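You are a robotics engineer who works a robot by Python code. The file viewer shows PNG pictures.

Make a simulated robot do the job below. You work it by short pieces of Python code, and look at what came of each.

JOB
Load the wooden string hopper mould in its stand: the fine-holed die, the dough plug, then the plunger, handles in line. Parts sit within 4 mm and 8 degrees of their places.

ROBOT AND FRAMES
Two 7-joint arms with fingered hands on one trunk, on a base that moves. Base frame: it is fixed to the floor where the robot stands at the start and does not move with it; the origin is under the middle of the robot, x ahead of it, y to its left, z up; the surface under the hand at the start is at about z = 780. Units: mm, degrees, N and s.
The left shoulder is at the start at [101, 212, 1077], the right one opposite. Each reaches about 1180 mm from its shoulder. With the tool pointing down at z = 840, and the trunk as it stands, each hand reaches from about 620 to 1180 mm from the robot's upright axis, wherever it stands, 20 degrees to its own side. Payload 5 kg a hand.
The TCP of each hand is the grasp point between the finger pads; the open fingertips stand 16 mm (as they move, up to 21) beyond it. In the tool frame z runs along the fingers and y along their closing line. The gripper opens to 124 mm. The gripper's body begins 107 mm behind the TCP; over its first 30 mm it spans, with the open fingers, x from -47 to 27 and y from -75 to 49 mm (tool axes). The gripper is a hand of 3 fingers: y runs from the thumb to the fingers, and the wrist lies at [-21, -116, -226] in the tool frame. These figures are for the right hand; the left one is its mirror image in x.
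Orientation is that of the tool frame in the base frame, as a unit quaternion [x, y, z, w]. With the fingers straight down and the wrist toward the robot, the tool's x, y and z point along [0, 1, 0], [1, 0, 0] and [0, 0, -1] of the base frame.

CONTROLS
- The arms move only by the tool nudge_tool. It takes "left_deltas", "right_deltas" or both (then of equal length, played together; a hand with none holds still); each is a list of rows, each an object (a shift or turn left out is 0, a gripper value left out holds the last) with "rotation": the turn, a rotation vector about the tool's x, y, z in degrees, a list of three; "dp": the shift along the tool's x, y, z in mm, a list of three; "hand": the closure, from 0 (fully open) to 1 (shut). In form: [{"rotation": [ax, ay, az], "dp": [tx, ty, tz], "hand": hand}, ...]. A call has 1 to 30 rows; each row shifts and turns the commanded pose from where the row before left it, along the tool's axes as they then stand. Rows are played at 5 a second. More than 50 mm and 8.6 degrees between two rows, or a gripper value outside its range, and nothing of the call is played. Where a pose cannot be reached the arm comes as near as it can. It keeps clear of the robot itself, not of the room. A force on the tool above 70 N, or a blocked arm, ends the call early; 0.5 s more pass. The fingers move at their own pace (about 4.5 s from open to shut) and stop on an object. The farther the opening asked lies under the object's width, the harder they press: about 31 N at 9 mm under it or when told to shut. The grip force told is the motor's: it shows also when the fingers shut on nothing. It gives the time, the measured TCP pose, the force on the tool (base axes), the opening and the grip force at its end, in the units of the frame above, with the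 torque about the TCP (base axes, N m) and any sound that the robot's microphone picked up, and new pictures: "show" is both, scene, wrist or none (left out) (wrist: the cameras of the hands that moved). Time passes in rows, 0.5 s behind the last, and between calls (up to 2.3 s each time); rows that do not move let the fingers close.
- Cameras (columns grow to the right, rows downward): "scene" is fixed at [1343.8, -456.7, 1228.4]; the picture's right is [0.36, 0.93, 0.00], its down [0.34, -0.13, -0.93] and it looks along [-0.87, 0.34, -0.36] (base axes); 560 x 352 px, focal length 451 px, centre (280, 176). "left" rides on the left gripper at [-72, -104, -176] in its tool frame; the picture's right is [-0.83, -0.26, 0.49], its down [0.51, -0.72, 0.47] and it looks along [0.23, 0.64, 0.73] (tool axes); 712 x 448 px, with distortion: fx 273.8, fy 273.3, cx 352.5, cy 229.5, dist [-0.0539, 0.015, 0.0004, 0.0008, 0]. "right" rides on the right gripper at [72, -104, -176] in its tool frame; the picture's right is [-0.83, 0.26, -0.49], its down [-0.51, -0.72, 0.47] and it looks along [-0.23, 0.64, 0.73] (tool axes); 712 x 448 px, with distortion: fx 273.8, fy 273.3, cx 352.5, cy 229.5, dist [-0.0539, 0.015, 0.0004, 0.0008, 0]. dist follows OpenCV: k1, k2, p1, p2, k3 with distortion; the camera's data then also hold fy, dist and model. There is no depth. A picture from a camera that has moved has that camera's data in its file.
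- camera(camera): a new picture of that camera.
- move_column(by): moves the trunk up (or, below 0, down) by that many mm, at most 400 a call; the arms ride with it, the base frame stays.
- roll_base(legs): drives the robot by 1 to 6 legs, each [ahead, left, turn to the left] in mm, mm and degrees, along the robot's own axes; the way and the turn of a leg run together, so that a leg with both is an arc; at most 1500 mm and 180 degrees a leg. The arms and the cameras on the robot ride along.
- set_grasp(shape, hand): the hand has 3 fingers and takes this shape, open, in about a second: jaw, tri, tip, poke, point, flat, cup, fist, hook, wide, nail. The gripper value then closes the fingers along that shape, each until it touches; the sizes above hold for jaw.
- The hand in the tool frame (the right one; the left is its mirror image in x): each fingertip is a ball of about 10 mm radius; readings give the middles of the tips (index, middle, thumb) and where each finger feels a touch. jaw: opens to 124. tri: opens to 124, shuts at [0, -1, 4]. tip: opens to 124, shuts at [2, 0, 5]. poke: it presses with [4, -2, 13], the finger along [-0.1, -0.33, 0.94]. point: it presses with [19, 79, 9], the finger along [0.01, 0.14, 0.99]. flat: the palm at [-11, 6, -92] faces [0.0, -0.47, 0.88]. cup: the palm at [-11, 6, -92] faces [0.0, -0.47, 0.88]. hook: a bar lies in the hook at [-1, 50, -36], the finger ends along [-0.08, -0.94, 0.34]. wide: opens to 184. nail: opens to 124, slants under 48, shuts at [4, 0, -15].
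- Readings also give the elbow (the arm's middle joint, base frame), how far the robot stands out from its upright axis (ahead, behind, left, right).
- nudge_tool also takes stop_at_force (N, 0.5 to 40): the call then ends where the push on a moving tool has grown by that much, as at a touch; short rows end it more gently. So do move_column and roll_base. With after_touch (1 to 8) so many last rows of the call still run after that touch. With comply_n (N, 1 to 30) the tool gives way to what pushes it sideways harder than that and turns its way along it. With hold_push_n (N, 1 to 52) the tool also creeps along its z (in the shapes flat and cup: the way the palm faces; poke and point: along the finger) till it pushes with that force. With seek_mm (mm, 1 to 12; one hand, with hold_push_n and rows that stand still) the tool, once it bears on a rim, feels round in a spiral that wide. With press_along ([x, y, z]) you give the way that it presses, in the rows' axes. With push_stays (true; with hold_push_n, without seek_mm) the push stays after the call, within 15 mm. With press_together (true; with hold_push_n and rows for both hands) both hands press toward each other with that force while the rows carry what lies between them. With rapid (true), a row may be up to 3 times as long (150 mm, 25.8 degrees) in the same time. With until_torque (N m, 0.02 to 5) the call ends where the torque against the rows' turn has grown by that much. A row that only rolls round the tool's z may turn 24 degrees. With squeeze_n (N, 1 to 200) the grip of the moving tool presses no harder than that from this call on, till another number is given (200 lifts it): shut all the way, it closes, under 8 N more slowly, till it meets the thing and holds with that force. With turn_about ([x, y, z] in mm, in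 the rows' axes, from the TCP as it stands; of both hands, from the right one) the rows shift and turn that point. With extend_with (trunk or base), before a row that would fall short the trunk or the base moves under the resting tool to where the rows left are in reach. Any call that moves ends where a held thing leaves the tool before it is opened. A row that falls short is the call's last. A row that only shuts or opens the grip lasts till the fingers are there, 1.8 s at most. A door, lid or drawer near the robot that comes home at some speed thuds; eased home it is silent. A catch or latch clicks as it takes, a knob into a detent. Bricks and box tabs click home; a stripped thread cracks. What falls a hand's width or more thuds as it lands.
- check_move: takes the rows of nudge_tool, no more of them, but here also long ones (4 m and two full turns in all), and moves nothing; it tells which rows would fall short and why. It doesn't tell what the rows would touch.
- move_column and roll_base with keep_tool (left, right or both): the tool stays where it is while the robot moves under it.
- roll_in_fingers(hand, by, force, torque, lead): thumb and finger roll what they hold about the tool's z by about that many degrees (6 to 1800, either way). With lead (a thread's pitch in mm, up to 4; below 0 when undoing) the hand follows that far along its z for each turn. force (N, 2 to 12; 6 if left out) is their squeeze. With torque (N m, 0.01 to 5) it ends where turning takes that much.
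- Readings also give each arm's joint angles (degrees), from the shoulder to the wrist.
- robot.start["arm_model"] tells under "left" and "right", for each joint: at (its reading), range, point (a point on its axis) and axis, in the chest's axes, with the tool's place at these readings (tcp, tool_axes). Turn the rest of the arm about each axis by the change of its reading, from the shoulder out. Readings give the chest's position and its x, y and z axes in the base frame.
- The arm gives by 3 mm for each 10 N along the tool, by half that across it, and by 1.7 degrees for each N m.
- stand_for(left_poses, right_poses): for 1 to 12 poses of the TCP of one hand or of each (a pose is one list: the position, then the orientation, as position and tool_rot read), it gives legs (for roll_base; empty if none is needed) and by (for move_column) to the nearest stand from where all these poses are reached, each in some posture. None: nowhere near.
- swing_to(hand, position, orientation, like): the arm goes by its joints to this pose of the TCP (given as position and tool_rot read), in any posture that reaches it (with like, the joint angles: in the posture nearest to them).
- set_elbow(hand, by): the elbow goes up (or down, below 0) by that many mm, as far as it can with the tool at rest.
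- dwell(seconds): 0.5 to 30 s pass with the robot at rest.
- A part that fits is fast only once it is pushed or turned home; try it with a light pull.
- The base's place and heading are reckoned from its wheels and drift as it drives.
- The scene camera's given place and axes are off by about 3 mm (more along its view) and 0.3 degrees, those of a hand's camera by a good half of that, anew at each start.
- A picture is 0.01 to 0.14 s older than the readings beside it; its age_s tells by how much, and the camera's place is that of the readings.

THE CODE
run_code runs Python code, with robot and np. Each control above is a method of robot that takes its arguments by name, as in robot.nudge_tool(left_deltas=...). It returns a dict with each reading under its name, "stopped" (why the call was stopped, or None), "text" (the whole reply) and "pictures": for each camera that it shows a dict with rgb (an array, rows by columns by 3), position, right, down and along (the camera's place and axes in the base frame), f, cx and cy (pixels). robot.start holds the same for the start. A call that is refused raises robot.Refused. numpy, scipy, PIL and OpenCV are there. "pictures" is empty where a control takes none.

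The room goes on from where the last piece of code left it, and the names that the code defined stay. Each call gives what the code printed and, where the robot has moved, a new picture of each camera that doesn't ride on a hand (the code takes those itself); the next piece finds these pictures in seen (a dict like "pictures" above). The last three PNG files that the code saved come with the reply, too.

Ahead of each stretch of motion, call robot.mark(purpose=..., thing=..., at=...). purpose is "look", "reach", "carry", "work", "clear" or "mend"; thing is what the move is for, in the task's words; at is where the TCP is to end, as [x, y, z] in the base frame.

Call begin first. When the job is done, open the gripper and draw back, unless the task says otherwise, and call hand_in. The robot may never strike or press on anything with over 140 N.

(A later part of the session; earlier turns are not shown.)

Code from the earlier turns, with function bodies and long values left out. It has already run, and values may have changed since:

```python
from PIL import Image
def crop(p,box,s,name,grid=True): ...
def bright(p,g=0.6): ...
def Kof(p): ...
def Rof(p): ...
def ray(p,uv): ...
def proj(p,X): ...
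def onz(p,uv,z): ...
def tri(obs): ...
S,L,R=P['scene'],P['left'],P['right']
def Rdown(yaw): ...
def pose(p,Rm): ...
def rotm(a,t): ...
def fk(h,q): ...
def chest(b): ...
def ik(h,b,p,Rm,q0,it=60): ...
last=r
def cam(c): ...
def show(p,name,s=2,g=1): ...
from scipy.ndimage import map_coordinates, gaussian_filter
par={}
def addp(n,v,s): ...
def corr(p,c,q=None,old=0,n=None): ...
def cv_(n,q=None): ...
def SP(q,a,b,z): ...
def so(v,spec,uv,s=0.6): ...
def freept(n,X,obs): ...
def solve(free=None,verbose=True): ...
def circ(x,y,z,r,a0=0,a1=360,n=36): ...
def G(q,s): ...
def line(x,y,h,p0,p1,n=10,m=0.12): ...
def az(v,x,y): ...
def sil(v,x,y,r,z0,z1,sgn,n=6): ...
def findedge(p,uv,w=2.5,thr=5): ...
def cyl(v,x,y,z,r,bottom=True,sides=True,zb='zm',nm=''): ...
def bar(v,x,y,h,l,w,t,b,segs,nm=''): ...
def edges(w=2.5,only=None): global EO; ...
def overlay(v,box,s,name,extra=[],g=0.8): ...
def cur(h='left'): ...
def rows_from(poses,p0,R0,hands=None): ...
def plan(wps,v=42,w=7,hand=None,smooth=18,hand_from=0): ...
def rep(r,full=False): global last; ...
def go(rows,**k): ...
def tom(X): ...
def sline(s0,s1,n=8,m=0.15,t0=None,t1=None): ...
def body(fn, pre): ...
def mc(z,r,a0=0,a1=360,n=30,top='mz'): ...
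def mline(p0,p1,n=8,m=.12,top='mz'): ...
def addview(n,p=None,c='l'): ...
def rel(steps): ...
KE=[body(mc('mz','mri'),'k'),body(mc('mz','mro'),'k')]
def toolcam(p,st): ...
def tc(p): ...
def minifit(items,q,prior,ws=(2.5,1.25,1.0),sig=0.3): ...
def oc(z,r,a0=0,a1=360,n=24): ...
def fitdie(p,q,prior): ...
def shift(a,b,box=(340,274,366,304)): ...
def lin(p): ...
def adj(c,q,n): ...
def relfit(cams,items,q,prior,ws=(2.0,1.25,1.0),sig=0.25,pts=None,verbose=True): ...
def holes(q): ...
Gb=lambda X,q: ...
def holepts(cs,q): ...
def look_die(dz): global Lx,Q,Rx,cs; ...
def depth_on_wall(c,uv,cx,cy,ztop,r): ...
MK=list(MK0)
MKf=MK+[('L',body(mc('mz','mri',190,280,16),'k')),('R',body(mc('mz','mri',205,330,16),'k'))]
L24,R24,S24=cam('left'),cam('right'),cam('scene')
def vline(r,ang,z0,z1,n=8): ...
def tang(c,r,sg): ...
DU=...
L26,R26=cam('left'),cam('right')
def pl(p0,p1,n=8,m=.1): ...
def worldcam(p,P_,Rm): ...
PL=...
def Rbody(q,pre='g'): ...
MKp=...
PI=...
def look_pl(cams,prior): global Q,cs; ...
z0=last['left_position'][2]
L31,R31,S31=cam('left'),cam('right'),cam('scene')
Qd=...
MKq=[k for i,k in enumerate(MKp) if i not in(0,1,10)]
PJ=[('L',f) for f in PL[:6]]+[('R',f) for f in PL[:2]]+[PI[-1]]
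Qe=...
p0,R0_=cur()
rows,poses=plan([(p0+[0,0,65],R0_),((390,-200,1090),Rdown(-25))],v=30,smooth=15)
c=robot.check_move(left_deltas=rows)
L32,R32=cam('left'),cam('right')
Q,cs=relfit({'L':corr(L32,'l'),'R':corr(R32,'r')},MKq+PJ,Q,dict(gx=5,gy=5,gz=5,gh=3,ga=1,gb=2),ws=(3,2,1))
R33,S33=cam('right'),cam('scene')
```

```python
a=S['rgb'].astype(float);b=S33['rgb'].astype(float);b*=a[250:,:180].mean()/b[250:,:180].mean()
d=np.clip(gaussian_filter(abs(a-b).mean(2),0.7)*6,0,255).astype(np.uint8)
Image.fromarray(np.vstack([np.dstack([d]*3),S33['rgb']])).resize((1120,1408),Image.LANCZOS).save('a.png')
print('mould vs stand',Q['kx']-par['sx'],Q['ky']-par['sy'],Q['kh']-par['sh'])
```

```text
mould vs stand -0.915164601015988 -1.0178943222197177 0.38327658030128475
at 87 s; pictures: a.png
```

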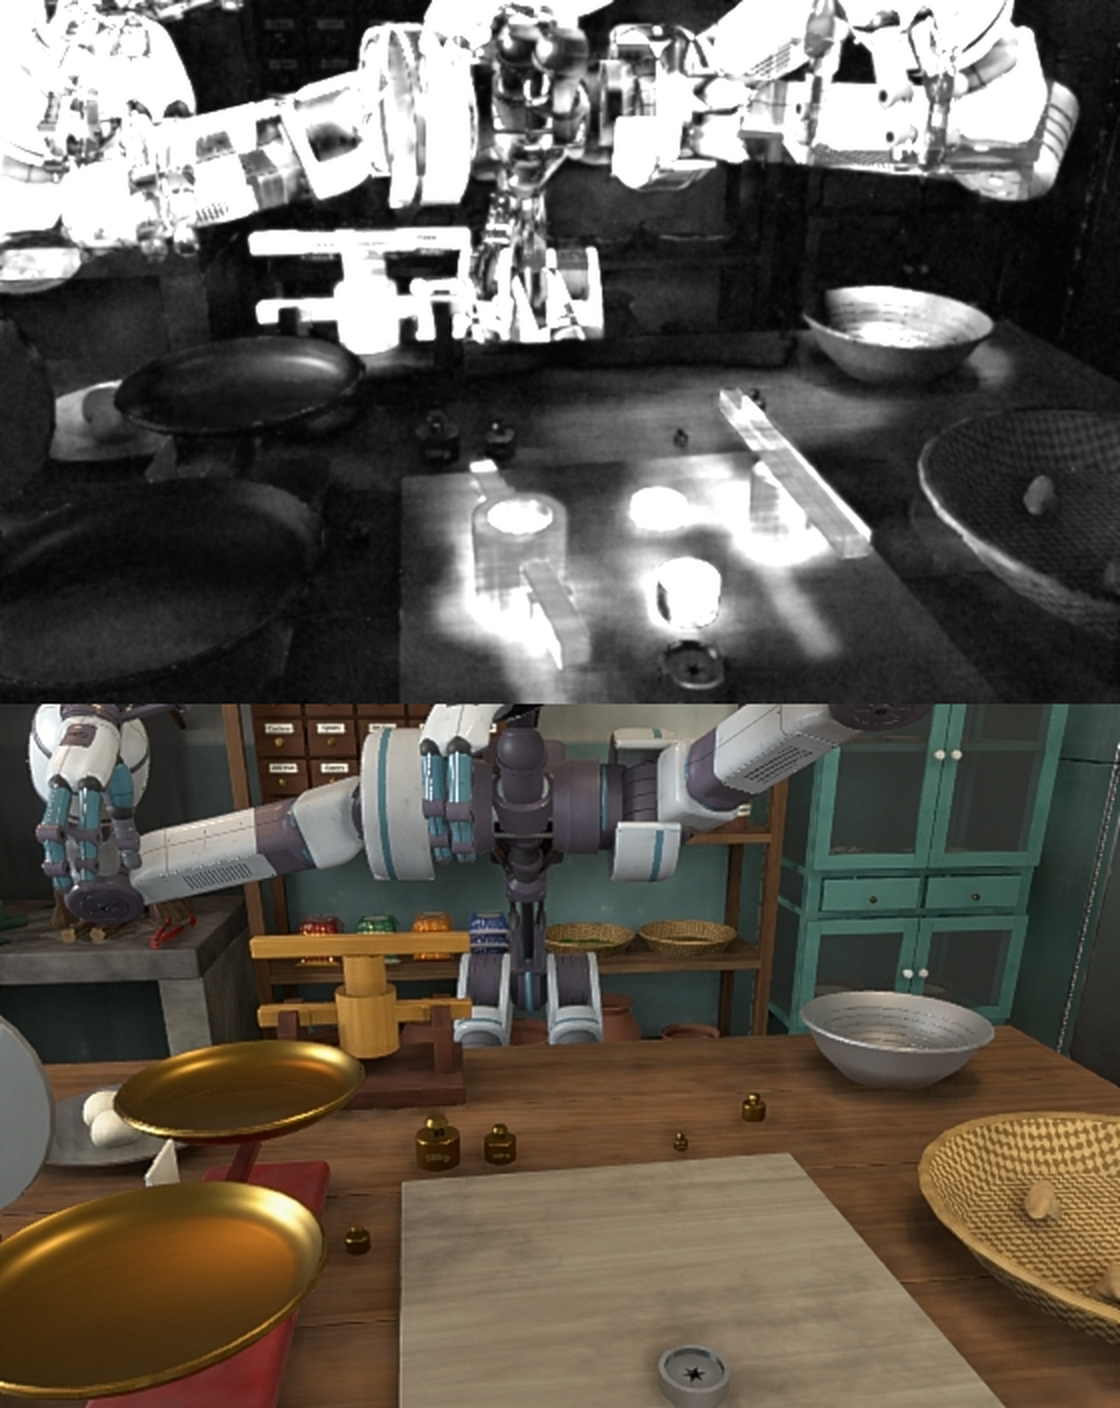

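Request:
hand_in()

```text
Handed in.
```

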